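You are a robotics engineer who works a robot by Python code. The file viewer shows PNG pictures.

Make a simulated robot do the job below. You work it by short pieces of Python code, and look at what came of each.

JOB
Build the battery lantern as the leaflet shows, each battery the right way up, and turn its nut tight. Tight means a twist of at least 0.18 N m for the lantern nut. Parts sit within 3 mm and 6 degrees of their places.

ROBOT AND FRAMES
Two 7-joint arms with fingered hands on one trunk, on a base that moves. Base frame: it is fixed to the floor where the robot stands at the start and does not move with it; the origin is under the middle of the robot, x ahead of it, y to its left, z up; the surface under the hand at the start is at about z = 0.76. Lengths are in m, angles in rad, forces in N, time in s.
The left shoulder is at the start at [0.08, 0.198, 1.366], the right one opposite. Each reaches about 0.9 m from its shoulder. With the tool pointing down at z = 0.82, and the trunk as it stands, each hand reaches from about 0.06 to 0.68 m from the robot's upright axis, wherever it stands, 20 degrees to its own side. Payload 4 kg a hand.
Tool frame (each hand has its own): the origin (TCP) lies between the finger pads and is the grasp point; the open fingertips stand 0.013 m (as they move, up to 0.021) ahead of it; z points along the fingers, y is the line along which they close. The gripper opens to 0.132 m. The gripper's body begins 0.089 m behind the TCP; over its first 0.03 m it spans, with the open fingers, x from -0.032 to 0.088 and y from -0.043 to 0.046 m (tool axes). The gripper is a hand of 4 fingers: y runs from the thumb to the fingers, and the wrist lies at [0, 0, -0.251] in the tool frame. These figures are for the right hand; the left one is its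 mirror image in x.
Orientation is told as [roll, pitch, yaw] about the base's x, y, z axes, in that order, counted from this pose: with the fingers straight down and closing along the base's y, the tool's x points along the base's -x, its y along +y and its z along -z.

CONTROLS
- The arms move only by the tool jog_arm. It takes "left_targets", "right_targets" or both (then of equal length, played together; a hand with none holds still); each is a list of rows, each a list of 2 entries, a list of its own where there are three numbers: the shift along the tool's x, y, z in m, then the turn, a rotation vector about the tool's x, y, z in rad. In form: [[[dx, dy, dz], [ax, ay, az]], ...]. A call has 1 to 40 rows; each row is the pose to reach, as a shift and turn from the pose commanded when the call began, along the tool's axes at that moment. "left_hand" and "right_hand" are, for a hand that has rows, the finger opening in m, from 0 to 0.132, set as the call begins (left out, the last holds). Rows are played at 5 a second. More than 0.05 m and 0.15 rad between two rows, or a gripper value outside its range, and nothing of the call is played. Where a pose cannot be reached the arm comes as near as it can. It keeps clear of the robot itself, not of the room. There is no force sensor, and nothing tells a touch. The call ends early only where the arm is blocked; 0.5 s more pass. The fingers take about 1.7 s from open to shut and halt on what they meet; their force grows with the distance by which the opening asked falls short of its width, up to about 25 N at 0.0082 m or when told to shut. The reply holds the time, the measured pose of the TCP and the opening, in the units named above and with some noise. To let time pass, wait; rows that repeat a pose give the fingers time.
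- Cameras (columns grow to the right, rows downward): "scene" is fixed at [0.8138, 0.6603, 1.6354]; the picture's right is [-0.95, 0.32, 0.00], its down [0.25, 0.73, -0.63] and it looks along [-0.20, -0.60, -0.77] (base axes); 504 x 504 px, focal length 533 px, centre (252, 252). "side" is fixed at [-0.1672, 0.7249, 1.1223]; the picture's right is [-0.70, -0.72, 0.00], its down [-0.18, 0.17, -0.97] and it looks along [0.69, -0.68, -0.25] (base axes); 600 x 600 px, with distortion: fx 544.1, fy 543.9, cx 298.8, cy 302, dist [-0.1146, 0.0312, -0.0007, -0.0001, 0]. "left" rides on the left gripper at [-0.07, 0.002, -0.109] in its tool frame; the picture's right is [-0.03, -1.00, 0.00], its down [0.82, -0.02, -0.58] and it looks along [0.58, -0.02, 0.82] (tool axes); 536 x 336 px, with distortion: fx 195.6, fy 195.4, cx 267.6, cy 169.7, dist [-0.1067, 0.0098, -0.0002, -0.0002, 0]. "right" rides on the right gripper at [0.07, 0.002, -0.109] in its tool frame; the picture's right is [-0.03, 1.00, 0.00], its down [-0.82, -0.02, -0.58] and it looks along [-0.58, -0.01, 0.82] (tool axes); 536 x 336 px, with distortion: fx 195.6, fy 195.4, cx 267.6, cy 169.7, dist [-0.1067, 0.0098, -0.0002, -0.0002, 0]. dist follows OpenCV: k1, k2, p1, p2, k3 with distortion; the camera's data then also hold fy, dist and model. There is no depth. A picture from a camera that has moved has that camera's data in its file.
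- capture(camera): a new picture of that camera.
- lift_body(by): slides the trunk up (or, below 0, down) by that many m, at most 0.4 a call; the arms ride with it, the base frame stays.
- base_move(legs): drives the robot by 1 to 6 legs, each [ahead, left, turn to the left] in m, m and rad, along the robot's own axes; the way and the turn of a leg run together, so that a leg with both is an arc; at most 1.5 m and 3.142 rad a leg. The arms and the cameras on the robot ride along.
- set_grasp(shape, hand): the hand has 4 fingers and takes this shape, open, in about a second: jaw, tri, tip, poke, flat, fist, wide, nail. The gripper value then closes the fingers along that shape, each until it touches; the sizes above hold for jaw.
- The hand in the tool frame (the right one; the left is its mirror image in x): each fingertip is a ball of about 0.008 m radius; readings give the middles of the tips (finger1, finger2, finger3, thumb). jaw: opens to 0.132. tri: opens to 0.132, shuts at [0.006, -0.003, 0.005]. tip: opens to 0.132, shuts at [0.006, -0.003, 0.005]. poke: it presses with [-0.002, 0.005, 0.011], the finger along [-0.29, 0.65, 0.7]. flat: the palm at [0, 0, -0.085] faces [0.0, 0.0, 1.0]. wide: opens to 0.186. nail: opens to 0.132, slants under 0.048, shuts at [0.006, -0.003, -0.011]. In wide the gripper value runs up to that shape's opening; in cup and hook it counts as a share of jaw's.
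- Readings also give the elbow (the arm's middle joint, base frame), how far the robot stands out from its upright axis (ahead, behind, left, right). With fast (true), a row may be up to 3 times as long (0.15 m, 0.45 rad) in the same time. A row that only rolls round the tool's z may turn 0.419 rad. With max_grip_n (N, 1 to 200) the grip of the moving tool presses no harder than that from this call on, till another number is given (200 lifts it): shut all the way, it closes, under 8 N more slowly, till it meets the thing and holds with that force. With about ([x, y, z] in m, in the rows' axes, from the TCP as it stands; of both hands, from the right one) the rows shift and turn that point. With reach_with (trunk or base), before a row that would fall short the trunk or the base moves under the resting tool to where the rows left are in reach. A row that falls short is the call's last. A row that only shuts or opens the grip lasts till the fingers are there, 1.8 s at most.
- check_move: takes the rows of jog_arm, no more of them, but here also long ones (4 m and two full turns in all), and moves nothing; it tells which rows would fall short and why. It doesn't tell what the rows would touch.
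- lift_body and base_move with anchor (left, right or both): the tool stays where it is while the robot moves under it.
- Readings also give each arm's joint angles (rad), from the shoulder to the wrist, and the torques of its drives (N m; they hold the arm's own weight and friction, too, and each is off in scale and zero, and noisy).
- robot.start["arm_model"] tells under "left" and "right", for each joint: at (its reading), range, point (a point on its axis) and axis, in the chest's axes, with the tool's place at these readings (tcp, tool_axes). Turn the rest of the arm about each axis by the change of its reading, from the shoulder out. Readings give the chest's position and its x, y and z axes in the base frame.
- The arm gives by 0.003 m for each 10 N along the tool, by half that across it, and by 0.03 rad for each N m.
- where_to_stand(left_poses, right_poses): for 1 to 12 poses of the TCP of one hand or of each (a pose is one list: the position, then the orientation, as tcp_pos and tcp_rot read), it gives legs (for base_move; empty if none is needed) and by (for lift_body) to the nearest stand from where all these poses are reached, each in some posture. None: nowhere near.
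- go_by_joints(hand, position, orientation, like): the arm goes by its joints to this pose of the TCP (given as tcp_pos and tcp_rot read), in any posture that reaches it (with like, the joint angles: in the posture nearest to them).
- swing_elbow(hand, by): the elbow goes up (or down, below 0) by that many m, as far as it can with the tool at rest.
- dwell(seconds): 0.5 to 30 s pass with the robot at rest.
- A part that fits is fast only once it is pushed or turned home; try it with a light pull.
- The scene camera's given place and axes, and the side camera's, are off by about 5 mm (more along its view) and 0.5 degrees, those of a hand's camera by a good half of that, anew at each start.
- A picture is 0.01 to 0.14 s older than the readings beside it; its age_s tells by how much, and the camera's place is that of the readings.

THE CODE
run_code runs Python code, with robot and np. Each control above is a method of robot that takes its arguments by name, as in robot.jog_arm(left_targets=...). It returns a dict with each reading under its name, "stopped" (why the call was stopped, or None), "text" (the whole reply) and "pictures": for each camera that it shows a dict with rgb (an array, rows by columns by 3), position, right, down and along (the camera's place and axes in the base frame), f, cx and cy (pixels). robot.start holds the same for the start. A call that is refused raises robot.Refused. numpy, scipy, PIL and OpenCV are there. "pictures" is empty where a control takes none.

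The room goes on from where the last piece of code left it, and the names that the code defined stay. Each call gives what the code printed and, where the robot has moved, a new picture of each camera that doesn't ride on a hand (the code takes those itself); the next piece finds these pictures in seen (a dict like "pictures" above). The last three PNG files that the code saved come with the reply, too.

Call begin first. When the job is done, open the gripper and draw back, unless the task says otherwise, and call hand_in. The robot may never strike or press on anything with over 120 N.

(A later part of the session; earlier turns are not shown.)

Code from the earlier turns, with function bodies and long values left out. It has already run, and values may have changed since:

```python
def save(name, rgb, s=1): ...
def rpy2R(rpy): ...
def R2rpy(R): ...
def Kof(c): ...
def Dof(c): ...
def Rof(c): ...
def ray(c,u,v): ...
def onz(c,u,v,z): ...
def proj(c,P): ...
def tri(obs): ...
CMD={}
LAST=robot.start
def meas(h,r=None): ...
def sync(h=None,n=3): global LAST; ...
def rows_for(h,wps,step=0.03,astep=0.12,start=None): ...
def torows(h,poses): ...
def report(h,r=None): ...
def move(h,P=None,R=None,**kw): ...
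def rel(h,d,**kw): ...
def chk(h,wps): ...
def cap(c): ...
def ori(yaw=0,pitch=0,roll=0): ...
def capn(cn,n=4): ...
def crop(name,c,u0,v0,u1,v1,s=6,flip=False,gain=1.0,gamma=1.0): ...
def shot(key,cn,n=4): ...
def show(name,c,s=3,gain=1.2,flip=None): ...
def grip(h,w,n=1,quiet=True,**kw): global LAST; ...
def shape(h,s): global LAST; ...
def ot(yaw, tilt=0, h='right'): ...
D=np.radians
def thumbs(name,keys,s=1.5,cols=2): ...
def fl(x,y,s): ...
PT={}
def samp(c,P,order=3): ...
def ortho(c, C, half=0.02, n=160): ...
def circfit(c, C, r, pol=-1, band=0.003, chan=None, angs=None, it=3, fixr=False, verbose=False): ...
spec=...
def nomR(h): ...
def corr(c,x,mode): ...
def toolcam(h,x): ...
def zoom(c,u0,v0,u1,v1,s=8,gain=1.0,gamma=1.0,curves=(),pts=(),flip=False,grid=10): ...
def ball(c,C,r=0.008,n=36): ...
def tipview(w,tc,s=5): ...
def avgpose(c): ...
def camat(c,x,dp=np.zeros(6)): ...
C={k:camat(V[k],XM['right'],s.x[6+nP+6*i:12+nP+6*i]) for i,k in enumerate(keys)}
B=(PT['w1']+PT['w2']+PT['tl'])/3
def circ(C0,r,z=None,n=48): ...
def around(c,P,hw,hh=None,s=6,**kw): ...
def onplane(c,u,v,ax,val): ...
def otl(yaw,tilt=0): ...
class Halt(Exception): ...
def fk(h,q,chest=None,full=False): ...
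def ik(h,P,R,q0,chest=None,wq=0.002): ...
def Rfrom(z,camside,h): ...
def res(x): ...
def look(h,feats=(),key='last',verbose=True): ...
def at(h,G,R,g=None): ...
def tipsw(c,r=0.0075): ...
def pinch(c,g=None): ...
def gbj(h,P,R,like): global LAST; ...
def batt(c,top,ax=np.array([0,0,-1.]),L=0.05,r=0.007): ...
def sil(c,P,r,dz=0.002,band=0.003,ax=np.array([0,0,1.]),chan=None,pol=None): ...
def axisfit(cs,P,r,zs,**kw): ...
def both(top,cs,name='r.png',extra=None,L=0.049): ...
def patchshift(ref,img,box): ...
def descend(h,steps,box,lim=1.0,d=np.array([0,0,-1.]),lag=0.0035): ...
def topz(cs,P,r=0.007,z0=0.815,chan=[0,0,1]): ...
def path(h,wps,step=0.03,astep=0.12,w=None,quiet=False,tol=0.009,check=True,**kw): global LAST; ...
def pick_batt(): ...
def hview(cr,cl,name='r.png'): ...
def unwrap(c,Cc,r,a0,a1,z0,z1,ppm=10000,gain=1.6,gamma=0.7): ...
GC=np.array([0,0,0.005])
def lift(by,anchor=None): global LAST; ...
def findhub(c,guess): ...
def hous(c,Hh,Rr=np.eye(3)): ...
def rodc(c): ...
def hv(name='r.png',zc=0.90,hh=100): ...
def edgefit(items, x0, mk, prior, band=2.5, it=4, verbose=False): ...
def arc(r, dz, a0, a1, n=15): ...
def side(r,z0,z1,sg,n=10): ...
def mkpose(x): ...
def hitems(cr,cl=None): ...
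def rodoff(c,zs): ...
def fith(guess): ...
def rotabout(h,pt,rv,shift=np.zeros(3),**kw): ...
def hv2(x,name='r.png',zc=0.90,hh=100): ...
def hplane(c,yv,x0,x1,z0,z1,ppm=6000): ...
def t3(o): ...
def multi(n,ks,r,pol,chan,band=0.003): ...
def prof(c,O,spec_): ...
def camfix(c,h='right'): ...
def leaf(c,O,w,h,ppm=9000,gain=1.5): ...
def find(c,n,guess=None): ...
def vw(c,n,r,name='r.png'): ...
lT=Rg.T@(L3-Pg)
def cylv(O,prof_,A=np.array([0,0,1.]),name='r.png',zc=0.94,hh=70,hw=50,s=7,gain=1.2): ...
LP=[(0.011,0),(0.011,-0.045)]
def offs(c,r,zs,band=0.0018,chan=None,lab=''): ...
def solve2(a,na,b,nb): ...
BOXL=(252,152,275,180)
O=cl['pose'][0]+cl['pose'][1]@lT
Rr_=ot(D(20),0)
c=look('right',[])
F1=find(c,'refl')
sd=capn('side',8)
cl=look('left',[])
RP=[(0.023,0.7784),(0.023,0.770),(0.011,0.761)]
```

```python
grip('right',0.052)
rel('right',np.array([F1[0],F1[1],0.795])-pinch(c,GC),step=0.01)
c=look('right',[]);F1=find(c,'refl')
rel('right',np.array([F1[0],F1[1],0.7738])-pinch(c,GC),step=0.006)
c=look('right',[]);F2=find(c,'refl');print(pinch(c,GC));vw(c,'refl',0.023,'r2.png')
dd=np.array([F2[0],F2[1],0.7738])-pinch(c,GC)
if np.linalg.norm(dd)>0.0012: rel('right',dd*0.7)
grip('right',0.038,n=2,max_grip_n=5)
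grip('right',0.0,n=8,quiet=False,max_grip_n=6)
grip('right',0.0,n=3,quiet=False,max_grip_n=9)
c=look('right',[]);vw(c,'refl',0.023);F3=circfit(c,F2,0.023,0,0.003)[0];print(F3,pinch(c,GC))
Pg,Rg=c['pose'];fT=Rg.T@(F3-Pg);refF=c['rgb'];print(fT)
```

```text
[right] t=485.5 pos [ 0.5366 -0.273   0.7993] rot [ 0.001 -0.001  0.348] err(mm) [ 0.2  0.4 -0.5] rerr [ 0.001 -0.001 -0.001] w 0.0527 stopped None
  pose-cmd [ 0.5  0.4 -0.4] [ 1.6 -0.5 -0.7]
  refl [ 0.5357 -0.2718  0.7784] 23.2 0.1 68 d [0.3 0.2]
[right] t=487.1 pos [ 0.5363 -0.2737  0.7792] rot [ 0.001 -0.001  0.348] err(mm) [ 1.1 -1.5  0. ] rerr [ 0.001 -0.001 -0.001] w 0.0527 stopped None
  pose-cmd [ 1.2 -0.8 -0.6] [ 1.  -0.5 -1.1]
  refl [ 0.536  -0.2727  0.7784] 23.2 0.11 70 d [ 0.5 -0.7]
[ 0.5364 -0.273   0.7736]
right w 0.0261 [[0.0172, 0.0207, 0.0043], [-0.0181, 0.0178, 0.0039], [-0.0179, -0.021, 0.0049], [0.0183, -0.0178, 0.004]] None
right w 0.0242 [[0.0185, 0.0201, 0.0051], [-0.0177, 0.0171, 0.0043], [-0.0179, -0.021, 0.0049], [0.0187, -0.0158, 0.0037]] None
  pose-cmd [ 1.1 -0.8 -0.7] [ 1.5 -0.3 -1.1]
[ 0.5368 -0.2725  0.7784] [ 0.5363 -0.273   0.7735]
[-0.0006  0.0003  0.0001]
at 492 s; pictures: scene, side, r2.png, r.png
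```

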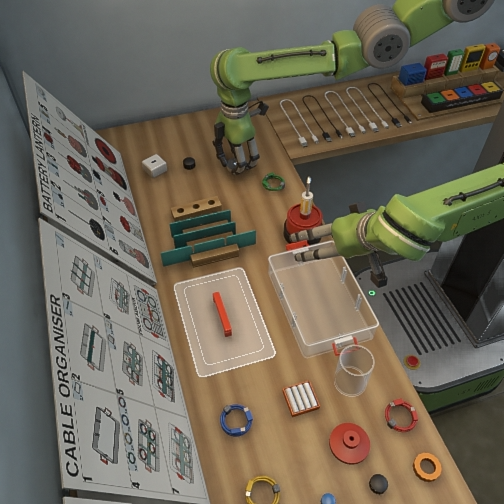

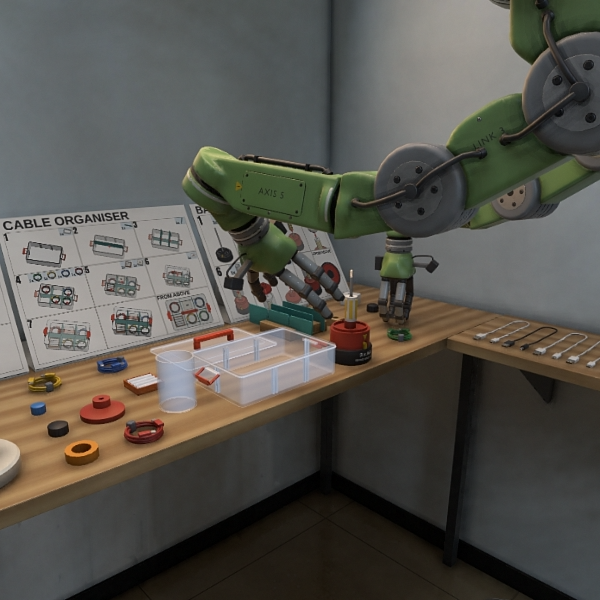

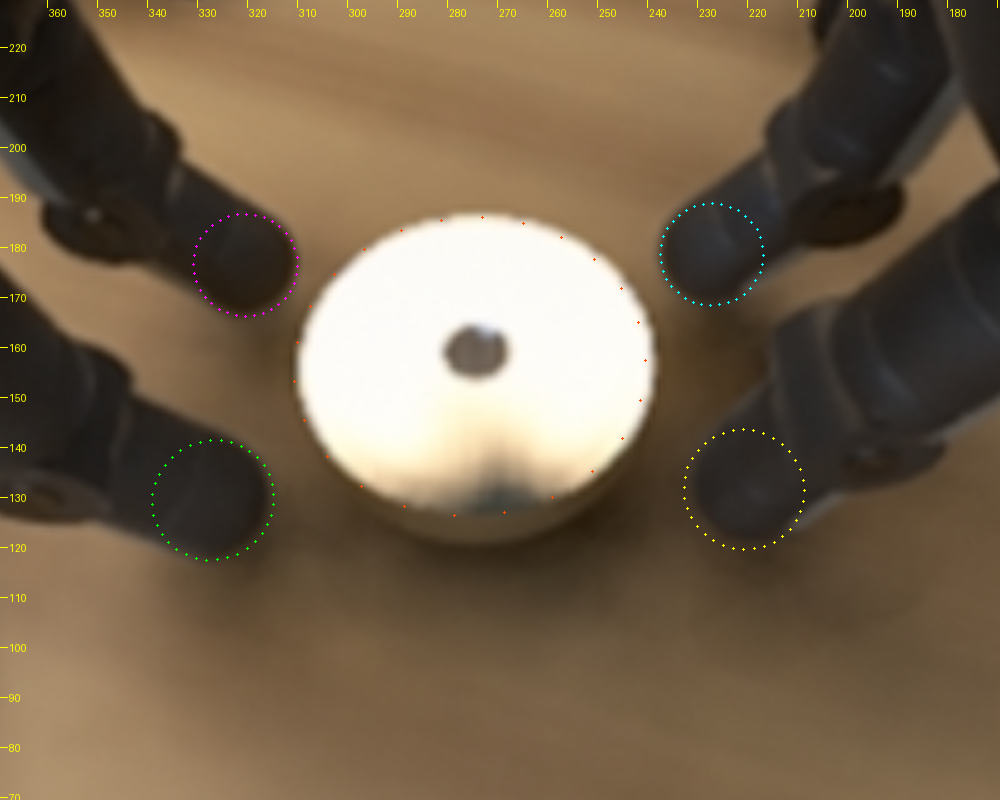

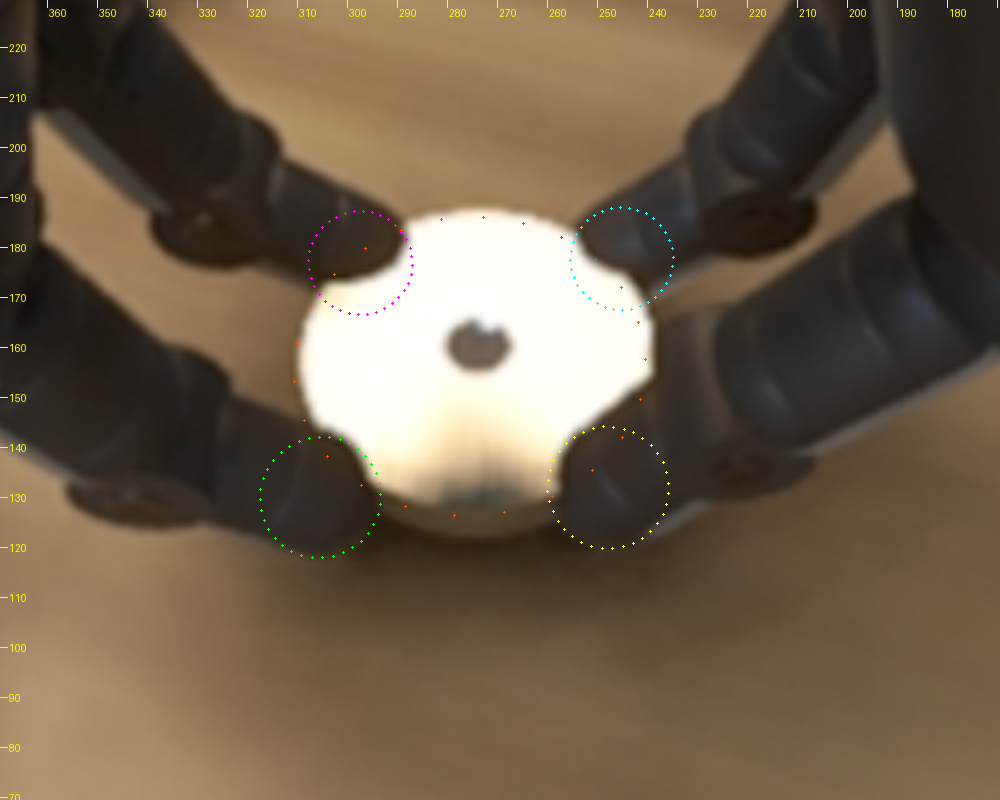

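```python
BOXF=(262,148,286,172)
rel('right',[0,0,0.008],step=0.004,quiet=True);sh=patchshift(refF,capn('right')['rgb'],BOXF);print(sh)
assert np.abs(sh[0]).max()<2
rel('right',[0,0,0.03],step=0.008,quiet=True);sh=patchshift(refF,capn('right')['rgb'],BOXF);print(sh)
assert np.abs(sh[0]).max()<2.5
Rfi=ot(D(5),0)
path('right',[([0.52,-0.2,0.93],Rfi),([0.48,-0.10,0.965],Rfi),(at('right',[B[0],B[1],0.96],Rfi,fT),Rfi)],step=0.02)
print(LAST['right_joint angles'])
cr=look('right',[]);cl=look('left',[])
O=cr['pose'][0]+cr['pose'][1]@fT;print(O);FP=[(0.023,0),(0.004,0),(0.023,-0.009),(0.011,-0.0174)];cylv(O,FP,zc=0.93)
```

```text
(array([0., 0.]), 0.9975955486297607)
(array([0.25, 0.  ]), 0.9963814616203308)
[right] t=497.8 pos [ 0.4607 -0.0248  0.959 ] rot [-0.003  0.001  0.088] err(mm) [-2.  -0.  -1.1] rerr [-0.003  0.001  0.001] w 0.0238 stopped None
[-0.426, -0.333, 1.573, 0.635, 0.901, -2.393, -0.33]
  pose-cmd [-0.  -0.2 -0.3] [-1.9  1.6  0.9]
  pose-cmd [1.4 0.1 1.2] [-1.2 -5.7  9. ]
[ 0.4633 -0.0246  0.9597]
at 499 s; pictures: scene, side, r.png
```

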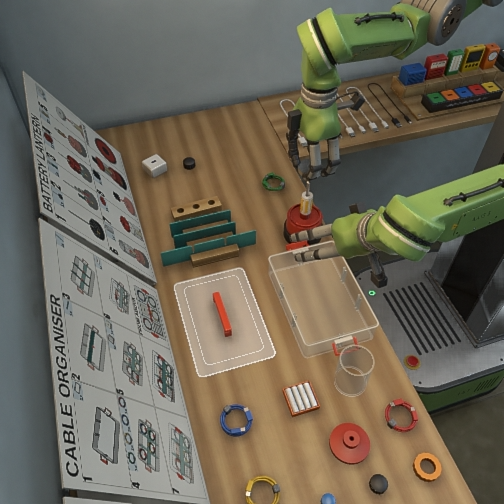

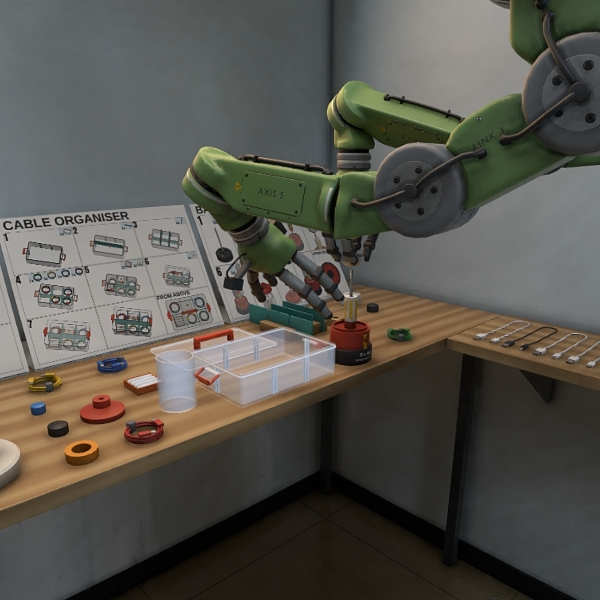

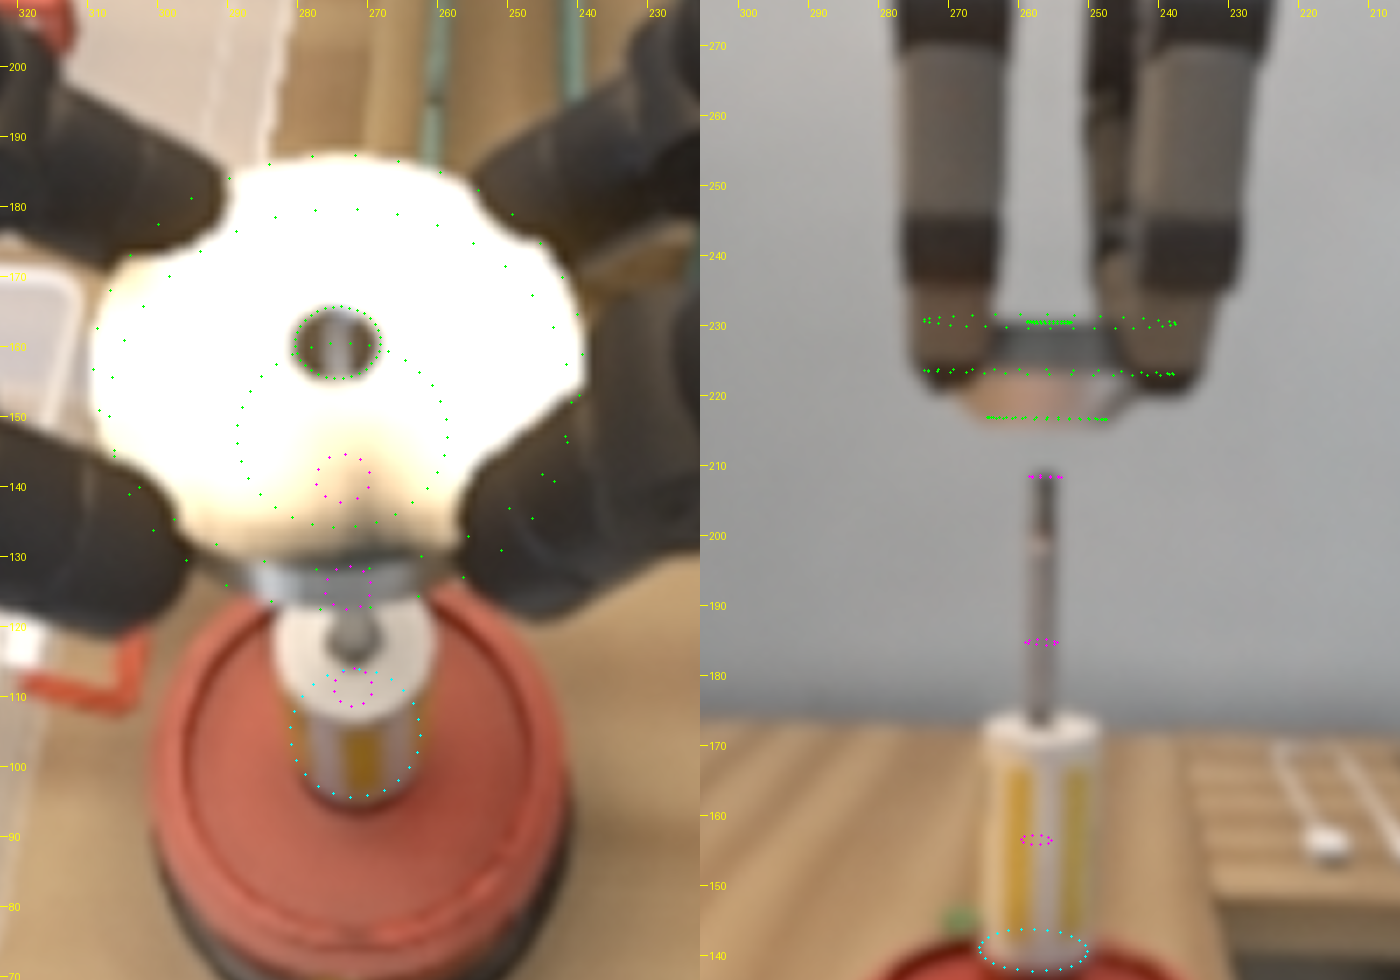

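```python
BOXF=(240,128,312,190)
ok=descend('right',[0.006,0.004,0.003,0.004,0.008,0.012,0.012,0.006,0.003,0.002],BOXF,lim=1.5,lag=0.004)
cr=look('right',[]);cl=look('left',[])
O=cr['pose'][0]+cr['pose'][1]@fT;print(O);cylv(O,FP,zc=0.90)
```

```text
z 0.9541 lag [ 2.8 -2.1  0.7] shift [0. 0.] 1.0 dtq [-0.4 -0.  -0.  -0.1 -0.  -0.2]
z 0.9501 lag [ 2.6 -1.3  1.7] shift [0. 0.] 1.0 dtq [-0.4  0.   0.1 -0.  -0.1  0. ]
z 0.9471 lag [1.9 0.4 1.9] shift [0. 0.] 1.0 dtq [-0.4  0.2 -0.3  0.1 -0.2  0. ]
z 0.9431 lag [ 2.7 -1.1  1. ] shift [ 0.   -0.25] 0.99 dtq [-0.4  0.7 -0.1  0.1 -0.1 -0. ]
z 0.9351 lag [ 2.7 -1.3  1.2] shift [0. 0.] 0.99 dtq [-0.4  0.7 -0.3 -0.3 -0.1 -0.1]
z 0.9231 lag [ 2.3 -0.4  2.4] shift [-0.25 -0.25] 0.99 dtq [-0.5  0.  -0.4  0.  -0.1  0. ]
z 0.9111 lag [1.8 0.4 1.2] shift [-0.25  0.  ] 0.95 dtq [-0.5 -0.1 -0.2 -0.2 -0.1 -0.1]
z 0.9051 lag [ 3.1 -0.2  0.3] shift [-0.25 -0.25] 0.91 dtq [-0.4  0.5 -0.1  0.  -0.1 -0. ]
z 0.9021 lag [ 1.3 -1.4  2. ] shift [-0.25 -0.25] 0.91 dtq [-0.2 -0.1 -0.5  0.1 -0.2 -0. ]
z 0.9001 lag [ 1.4 -2.   2.5] shift [-0.25 -0.25] 0.91 dtq [-0.3 -0.5 -1.1 -0.5 -0.1 -0. ]
  pose-cmd [-0.8 -1.1  0.3] [-1.8 -0.3  1.5]
  pose-cmd [1.4 0.1 1.2] [-1.2 -5.7  9. ]
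[ 0.4625 -0.0255  0.9003]
at 510 s; pictures: scene, side, r.png
```

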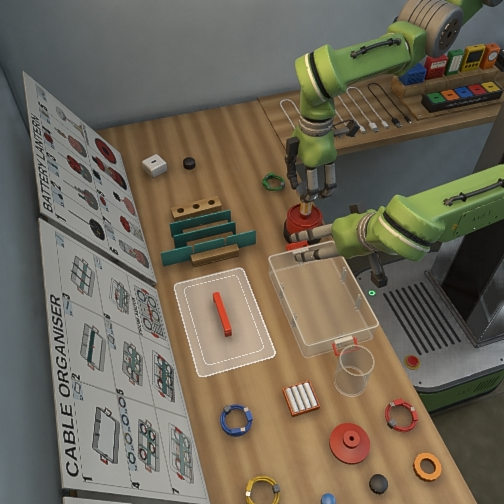

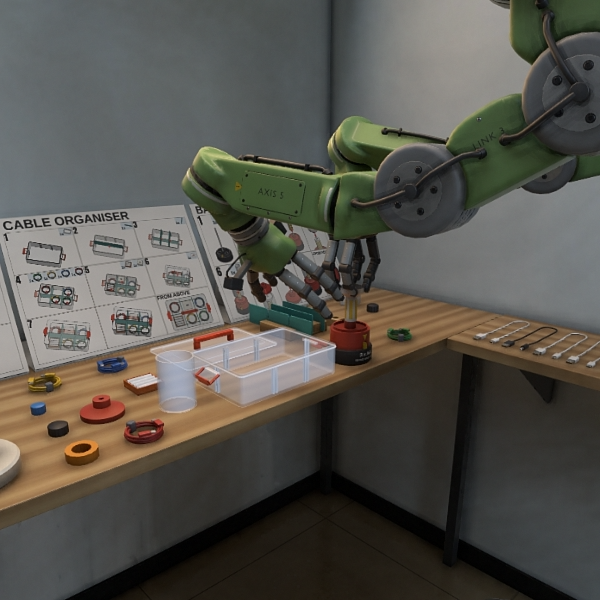

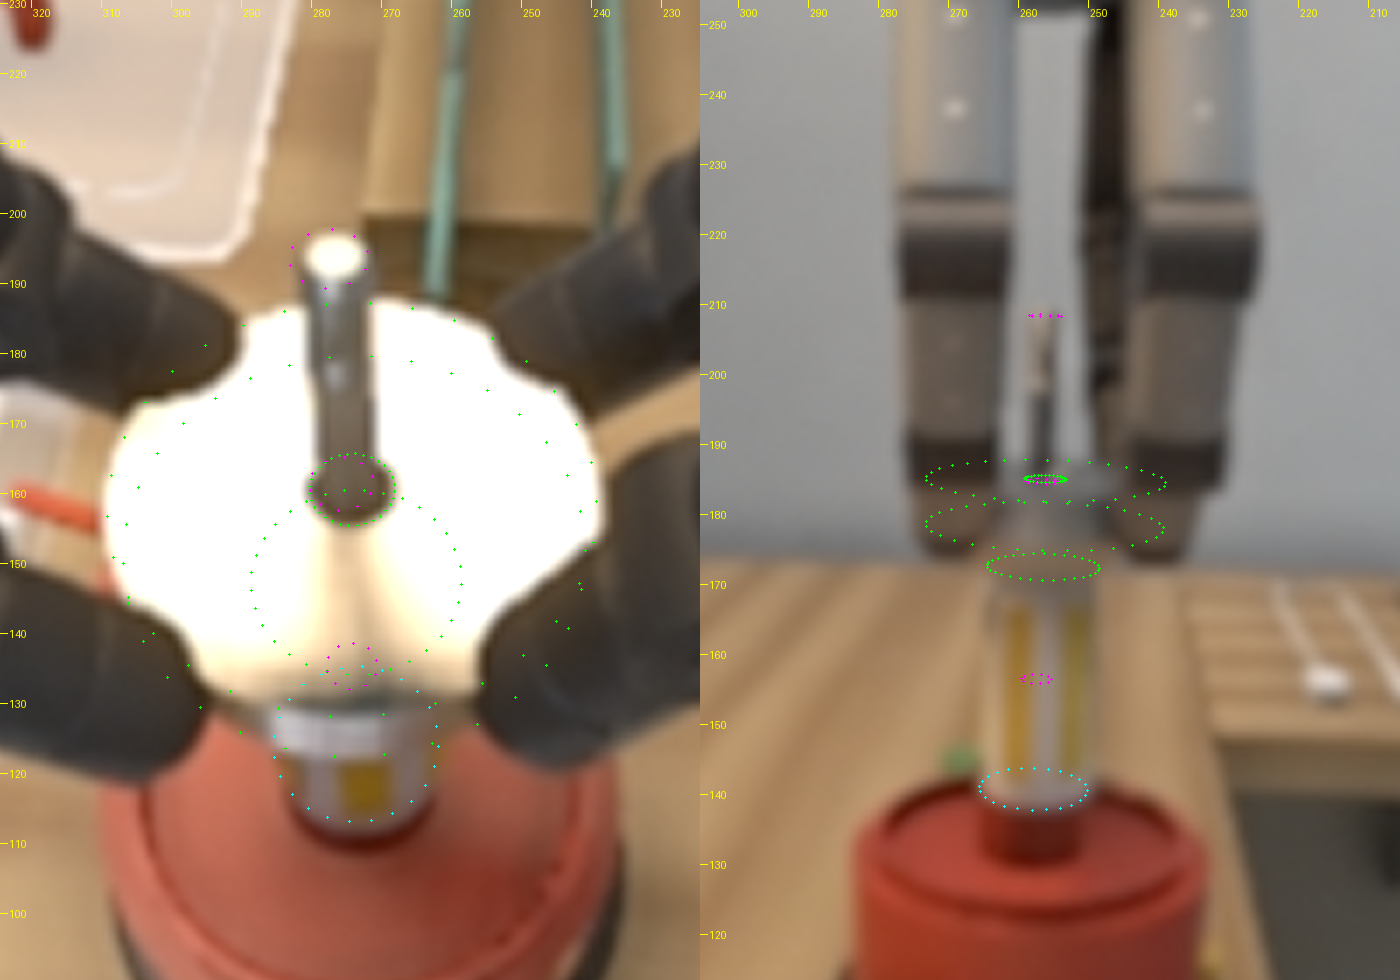

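```python
grip('right',0.055,n=3,quiet=False)
rel('right',[0,0,0.02],step=0.007,quiet=True);rel('right',[0,0,0.04],step=0.015,quiet=True)
path('right',[([0.47,-0.12,0.965],ot(D(40),0.3)),([0.47,-0.15,0.91],ot(D(82),0.65))],w=0.132,step=0.02)
cr=look('right',[]);cl=look('left',[]);cylv(np.array([B[0]-0.0007,B[1]-0.0005,0.8997]),FP,zc=0.88,name='r2.png')
Rg_=otl(D(-10),0);spec['glb']=(0.0294,-1,[0,0,1])
path('left',[([0.49,0.22,0.94],otl(D(-50),0.4)),(at('left',[*PT['glb'][:2],0.89],Rg_,GC),Rg_)],w=0.075,step=0.025)
c=look('left',[]);vw(c,'glb',0.029);G1=find(c,'glb');print(LAST['left_joint angles'],LAST['chest position'])
chk('left',[([0.50,0.15,1.012],Rg_),([B[0],B[1],1.012],otl(D(-15),0)),([B[0],B[1],0.89],otl(D(-15),0))])
```

```text
right w 0.054 [[0.0186, 0.0352, 0.0051], [-0.0177, 0.0355, 0.0043], [-0.0177, -0.0353, 0.0051], [0.0184, -0.035, 0.0047]] None
[right] t=517.2 pos [ 0.4703 -0.1506  0.9103] rot [-0.002 -0.652  1.43 ] err(mm) [ 0.3 -0.6  0.3] rerr [ 0.002 -0.002 -0.002] w 0.1316 stopped None
  pose-cmd [ 0.9 -0.1  0.2] [ 0.3 -0.6 -2.8]
  pose-cmd [ 0.1 -0.8  0.9] [ 0.4 -4.9  8.1]
[left] t=521.5 pos [0.5108 0.321  0.8964] rot [0.002 0.    2.971] err(mm) [-2.  -0.5  1.4] rerr [-0.002  0.     0.004] w 0.0753 stopped None
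  pose-cmd [-1.3 -0.   1.1] [ 0.7 -1.1  2. ]
  glb [0.5123 0.3215 0.84  ] 29.0 0.1 71 d [-0.5 -0. ]
[0.279, -0.173, 1.325, 0.59, 0.754, -2.162, -1.267] [0.0028, 0.0018, 1.3337]
every row is in reach
left fingertips at the last pose, as now bent (base frame): [[0.435, -0.064, 0.886], [0.47, -0.073, 0.885], [0.493, 0.014, 0.887], [0.458, 0.023, 0.886]]
at 522 s; pictures: scene, side, r2.png, r.png
```

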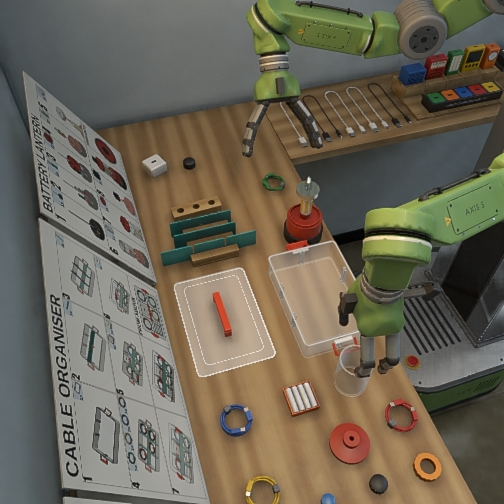

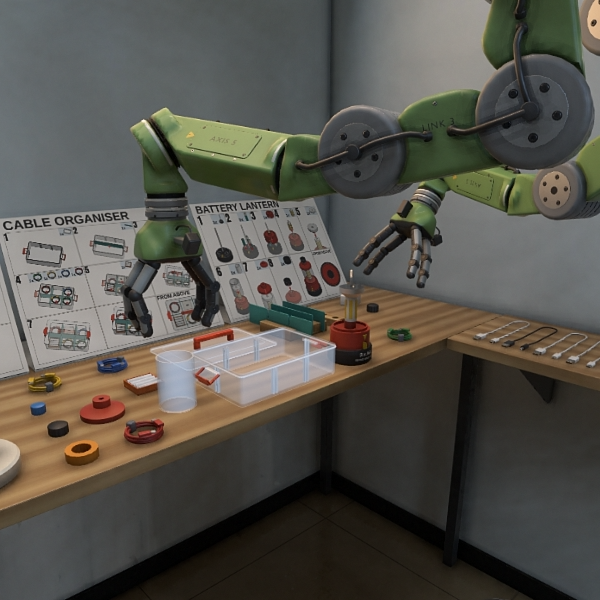

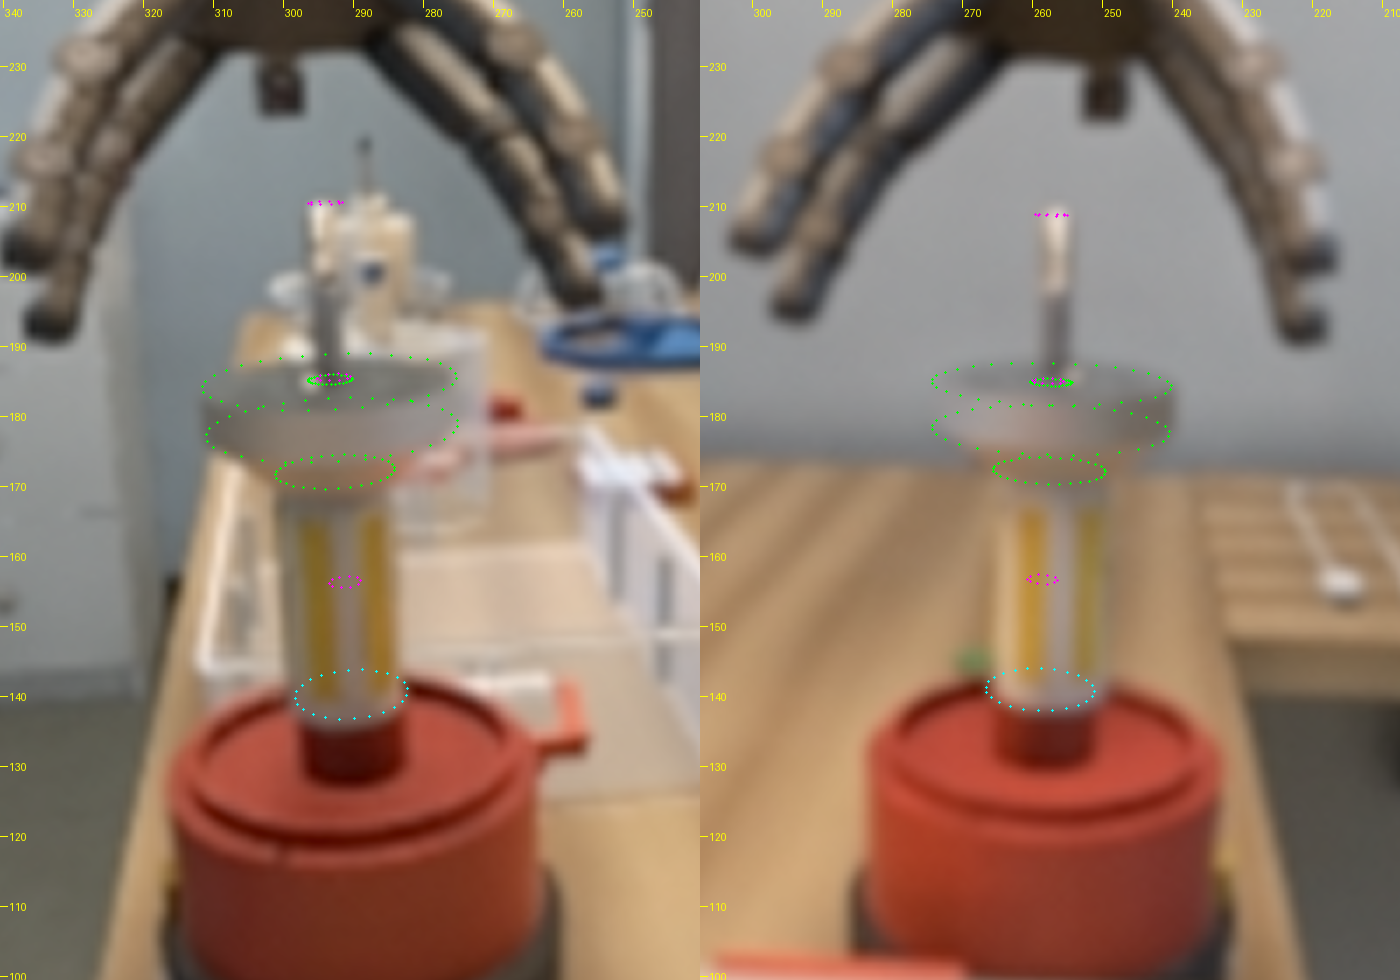

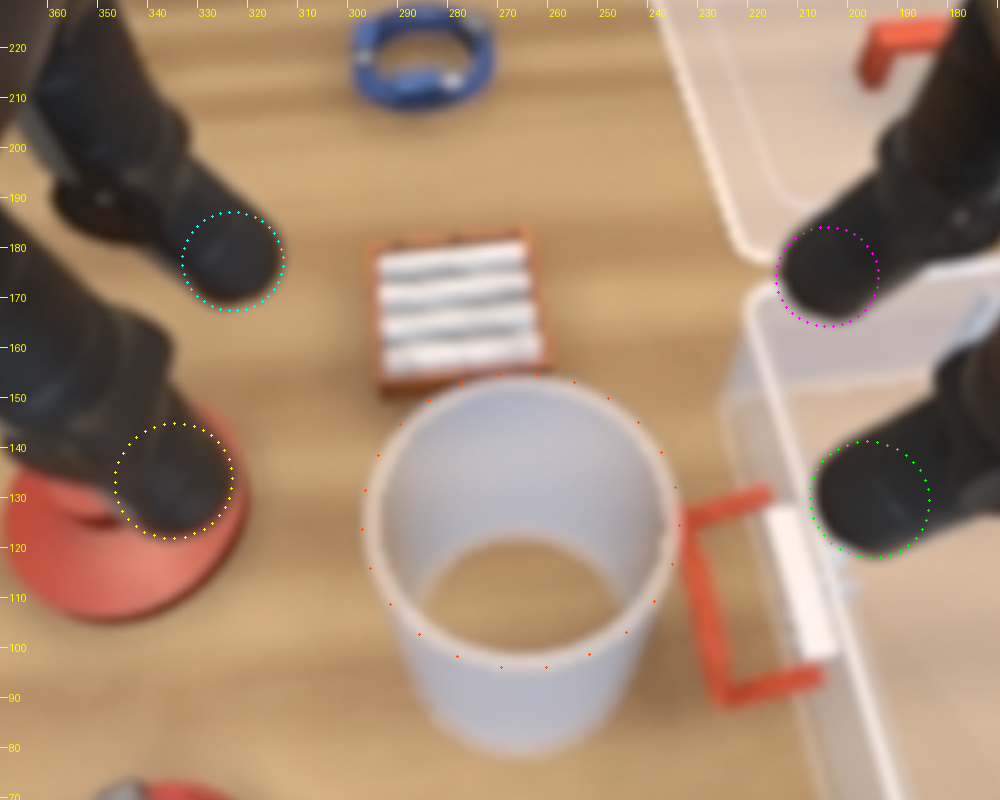

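```python
B[:2]=[0.4626,-0.0250]
grip('left',0.066)
rel('left',np.array([G1[0],G1[1],0.856])-pinch(c,GC),step=0.01)
c=look('left',[]);G1=find(c,'glb')
rel('left',np.array([G1[0],G1[1],0.826])-pinch(c,GC),step=0.007)
c=look('left',[]);G2=find(c,'glb');print(pinch(c,GC))
dd=np.array([G2[0],G2[1],0.826])-pinch(c,GC)
if np.linalg.norm(dd[:2])>0.001: rel('left',dd*0.7)
grip('left',0.052,n=2,max_grip_n=4)
grip('left',0.0,n=8,quiet=False,max_grip_n=4)
grip('left',0.0,n=3,quiet=False,max_grip_n=7)
c=look('left',[]);vw(c,'glb',0.029);G3=circfit(c,G2,0.029,-1,0.003,[0,0,1]);print(G3,pinch(c,GC));G3=G3[0]
Pg,Rg=c['pose'];gT=Rg.T@(G3-Pg);refG=c['rgb'];print(gT)
```

```text
[left] t=524.3 pos [0.5119 0.3211 0.8622] rot [0.    0.    2.969] err(mm) [-1.7 -0.4  2.3] rerr [0.    0.    0.002] w 0.0656 stopped None
  pose-cmd [-1.3 -0.2  1.3] [-0.3 -1.4  1.9]
  glb [0.5129 0.3205 0.84  ] 29.2 0.09 67 d [ 0.1 -1.1]
[left] t=526.1 pos [0.5124 0.3195 0.8321] rot [0.    0.    2.969] err(mm) [-1.7 -1.2  2.4] rerr [0.    0.    0.002] w 0.0656 stopped None
  pose-cmd [-1.3 -0.5  1.6] [ 0.9 -1.1  2. ]
  glb [0.5125 0.3207 0.84  ] 29.2 0.11 69 d [-0.3 -0.8]
[0.5128 0.3201 0.8263]
left w 0.0426 [[-0.0182, 0.0299, 0.0051], [0.018, 0.0299, 0.0054], [0.0177, -0.0288, 0.0045], [-0.019, -0.0292, 0.0047]] None
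left w 0.0415 [[-0.0175, 0.0292, 0.0055], [0.0183, 0.0288, 0.0048], [0.0179, -0.0278, 0.0052], [-0.019, -0.0292, 0.0047]] None
  pose-cmd [-1.4 -0.5  1.4] [ 0.8 -1.1  2. ]
(array([0.5129, 0.3195, 0.84  ]), np.float64(0.029301094870440112), 0.1368966336893953, 68) [0.5127 0.3201 0.8261]
[ 0.0003  0.0005 -0.0089]
at 531 s; pictures: scene, side, r.png
```

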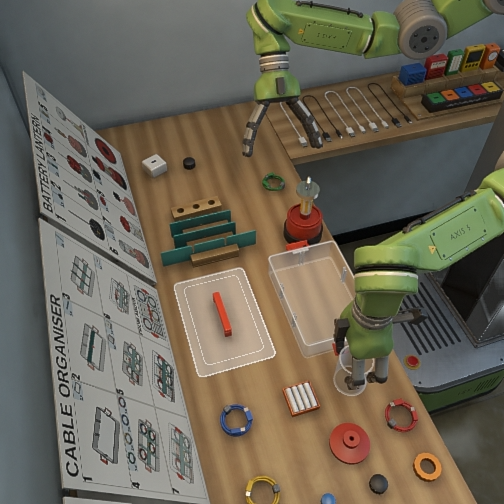

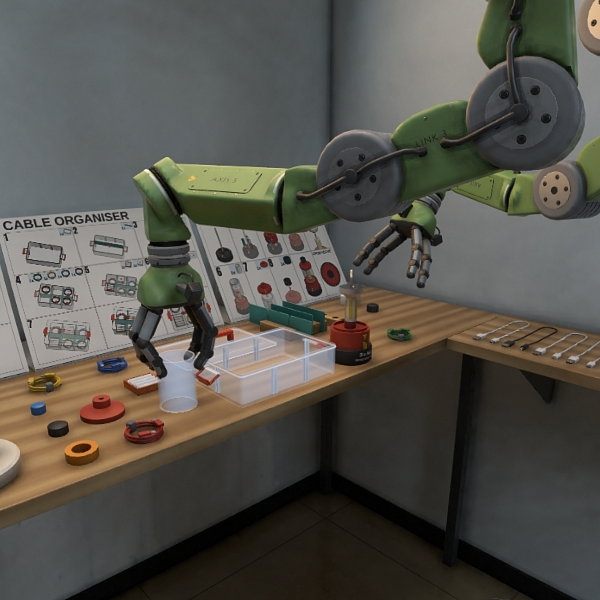

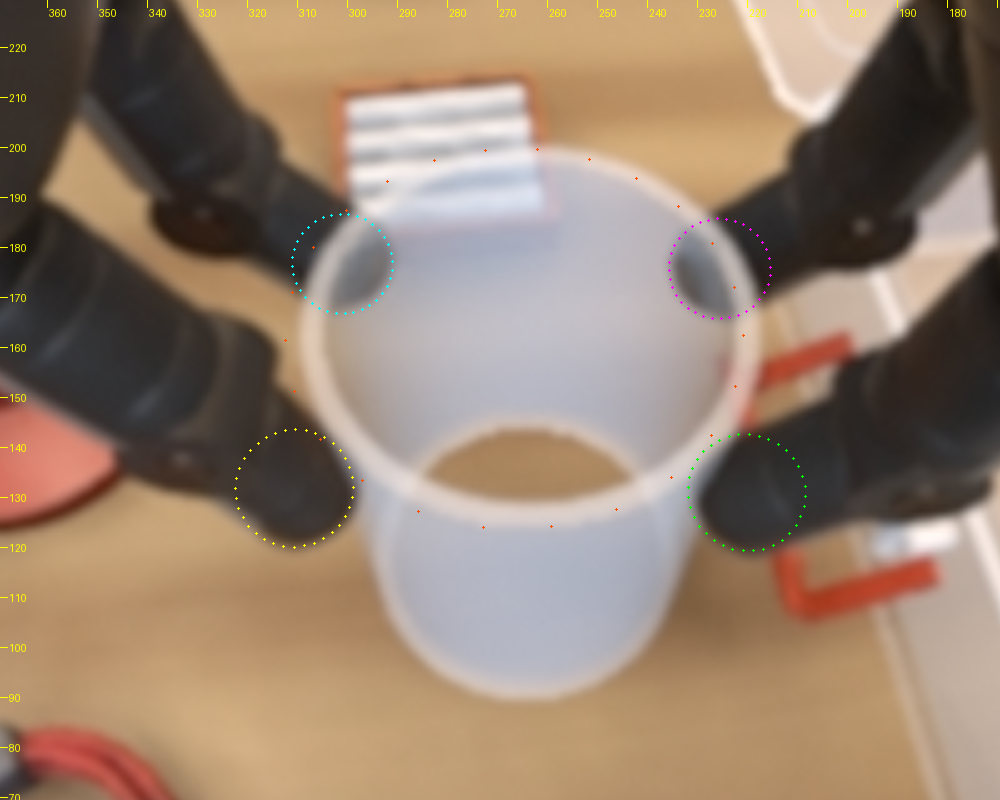

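```python
rel('left',[0,0,0.01],step=0.004,quiet=True);rel('left',[0,0,0.07],step=0.012,quiet=True)
c=look('left',[]);O=c['pose'][0]+c['pose'][1]@gT;f=circfit(c,O,0.029,-1,0.003,[0,0,1]);print(f,O)
assert np.linalg.norm(f[0]-O)<0.002
Rgi=otl(D(-15),0)
path('left',[([0.51,0.25,0.98],None),([0.49,0.10,1.015],Rgi),(at('left',[B[0],B[1],1.023],Rgi,gT),Rgi)],step=0.02)
print(LAST['left_joint angles'],LAST['chest position'])
rel('left',[0,0,-0.03],step=0.008)
cr=look('right',[]);cl=look('left',[])
O=cl['pose'][0]+cl['pose'][1]@gT;print(O);GP=[(0.029,0),(0.029,-0.079)];cylv(O,GP,zc=0.93,hh=80,hw=58,s=6)
```

```text
pose-cmd [-1.2  0.9  0.4] [-0.2 -0.8  1.7]
(array([0.5131, 0.321 , 0.919 ]), np.float64(0.02926491175213716), 0.1036301670548842, 69) [0.5131 0.321  0.919 ]
[left] t=538.5 pos [ 0.4614 -0.0274  1.0161] rot [-0.005  0.002  2.886] err(mm) [-1.1 -3.   2. ] rerr [ 0.004 -0.003  0.006] w 0.0415 stopped None
[-0.534, -0.164, 1.644, 0.464, 0.998, -2.527, -0.288] [0.002, -0.0012, 1.333]
[left] t=540.3 pos [ 0.463  -0.0246  0.9862] rot [-0.003  0.002  2.886] err(mm) [ 0.5 -0.2  2.1] rerr [ 0.002 -0.003  0.006] w 0.0414 stopped None
  pose-cmd [ 1.3 -0.4  0.6] [ 0.5 -0.5 -2.9]
  pose-cmd [ 0.6 -0.4  1.2] [ 2.1 -3.4  5.5]
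[ 0.4631 -0.0254  0.9942]
at 541 s; pictures: scene, side, r.png
```

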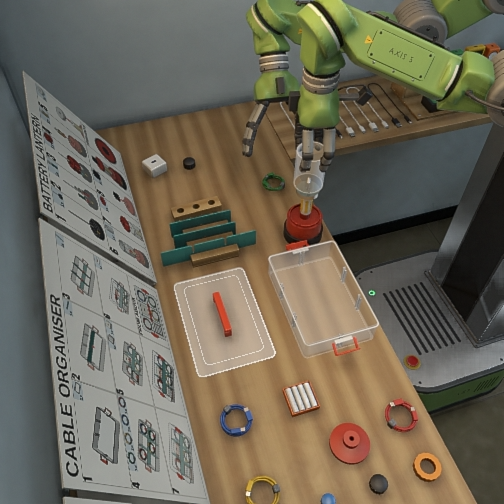

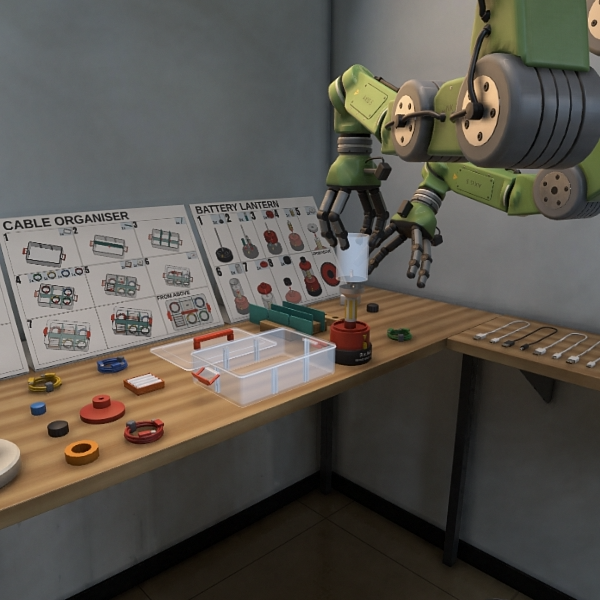

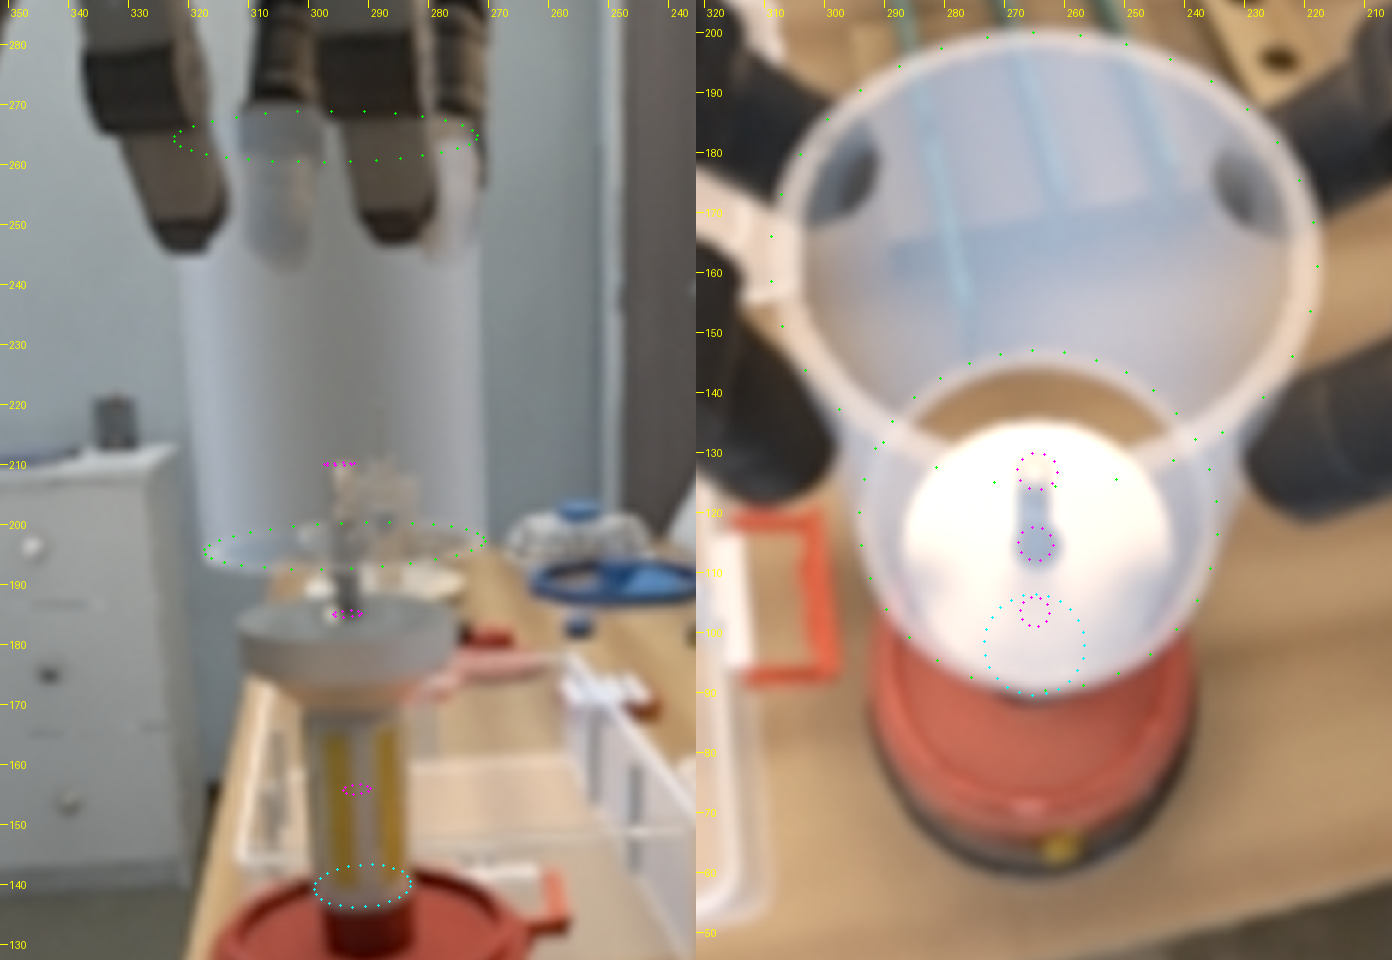

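```python
import inspect
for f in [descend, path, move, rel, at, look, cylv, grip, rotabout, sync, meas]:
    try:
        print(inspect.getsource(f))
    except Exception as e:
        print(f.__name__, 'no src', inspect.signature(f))
print(CMD)
print(gT, Rgi)
print(GP)
cr=look('right'); cl=look('left')
save(cr['rgb'],'r.png') if False else None
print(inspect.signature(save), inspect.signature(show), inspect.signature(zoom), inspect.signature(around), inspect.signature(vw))
```

```text
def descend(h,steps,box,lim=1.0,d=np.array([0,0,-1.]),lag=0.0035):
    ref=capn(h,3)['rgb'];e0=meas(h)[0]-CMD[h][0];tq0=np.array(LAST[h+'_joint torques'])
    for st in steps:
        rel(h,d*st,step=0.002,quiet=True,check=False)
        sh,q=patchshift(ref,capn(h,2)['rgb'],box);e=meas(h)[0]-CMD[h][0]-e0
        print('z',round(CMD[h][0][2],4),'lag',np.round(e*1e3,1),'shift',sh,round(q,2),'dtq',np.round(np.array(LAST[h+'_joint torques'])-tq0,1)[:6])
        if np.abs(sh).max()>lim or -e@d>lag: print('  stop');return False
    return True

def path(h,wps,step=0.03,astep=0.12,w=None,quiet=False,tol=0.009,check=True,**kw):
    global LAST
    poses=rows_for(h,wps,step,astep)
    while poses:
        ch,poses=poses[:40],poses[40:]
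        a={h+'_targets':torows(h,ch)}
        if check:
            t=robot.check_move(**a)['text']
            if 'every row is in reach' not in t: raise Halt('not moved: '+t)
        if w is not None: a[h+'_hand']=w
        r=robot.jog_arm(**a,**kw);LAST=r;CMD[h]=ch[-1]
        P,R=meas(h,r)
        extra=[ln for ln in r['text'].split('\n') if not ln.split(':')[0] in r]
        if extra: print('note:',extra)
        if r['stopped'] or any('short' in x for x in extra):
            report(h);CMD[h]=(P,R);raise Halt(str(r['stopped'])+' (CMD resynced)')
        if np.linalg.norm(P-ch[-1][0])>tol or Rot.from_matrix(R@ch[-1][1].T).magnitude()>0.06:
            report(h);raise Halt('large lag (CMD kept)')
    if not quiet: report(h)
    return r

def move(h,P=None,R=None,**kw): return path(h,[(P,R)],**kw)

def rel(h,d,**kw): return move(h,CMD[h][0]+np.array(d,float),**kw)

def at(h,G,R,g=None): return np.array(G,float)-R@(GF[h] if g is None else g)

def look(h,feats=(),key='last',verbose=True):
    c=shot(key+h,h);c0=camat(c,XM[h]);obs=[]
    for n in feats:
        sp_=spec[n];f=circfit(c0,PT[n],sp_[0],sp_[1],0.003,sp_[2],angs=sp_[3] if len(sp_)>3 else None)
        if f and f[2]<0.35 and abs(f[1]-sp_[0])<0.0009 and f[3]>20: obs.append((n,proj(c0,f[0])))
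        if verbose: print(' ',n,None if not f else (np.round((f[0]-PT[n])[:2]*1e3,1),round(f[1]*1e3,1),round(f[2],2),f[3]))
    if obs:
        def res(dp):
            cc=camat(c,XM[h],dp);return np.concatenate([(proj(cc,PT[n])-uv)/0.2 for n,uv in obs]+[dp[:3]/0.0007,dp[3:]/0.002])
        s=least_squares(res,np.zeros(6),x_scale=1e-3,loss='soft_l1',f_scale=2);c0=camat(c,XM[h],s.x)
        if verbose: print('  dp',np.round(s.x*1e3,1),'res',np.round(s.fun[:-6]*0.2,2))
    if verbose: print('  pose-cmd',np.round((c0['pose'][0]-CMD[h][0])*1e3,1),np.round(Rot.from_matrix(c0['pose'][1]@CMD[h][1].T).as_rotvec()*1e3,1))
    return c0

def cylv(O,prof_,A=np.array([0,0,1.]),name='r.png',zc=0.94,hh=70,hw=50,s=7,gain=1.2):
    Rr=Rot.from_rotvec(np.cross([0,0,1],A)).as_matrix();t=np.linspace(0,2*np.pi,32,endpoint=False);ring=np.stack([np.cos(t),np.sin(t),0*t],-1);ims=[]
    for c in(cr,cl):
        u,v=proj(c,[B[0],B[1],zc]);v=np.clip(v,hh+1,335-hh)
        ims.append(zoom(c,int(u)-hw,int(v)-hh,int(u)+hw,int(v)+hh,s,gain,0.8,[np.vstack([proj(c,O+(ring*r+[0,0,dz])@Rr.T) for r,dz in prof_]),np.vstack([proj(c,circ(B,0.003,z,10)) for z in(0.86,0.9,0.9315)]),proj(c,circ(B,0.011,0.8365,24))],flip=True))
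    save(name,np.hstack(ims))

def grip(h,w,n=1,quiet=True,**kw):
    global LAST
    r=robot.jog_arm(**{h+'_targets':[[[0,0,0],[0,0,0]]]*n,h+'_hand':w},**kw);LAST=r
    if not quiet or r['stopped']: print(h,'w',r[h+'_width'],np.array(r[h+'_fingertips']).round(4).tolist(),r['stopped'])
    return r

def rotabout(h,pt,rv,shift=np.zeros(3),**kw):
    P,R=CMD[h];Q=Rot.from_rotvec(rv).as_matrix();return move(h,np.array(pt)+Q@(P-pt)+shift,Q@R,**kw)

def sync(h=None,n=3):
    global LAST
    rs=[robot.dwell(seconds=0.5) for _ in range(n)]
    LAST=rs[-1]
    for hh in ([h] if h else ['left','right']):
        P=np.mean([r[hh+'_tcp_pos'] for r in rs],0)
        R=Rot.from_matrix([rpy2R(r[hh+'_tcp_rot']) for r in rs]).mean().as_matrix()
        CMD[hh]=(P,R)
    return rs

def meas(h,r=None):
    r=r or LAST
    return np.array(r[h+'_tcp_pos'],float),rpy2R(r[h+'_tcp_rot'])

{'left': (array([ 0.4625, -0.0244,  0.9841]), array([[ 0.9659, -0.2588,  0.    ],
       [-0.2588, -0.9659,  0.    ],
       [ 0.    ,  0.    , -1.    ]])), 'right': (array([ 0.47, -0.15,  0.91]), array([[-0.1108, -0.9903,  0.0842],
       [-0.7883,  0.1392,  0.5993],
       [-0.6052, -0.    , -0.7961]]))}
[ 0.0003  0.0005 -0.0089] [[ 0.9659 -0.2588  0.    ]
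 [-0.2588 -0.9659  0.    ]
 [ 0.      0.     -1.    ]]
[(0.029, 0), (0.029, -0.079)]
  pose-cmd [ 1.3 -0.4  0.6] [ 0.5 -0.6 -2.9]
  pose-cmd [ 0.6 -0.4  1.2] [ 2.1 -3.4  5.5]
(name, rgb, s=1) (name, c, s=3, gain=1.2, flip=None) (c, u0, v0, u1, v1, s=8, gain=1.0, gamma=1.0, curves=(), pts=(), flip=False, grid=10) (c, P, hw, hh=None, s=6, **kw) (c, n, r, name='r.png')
at 542 s; pictures: scene, side
```

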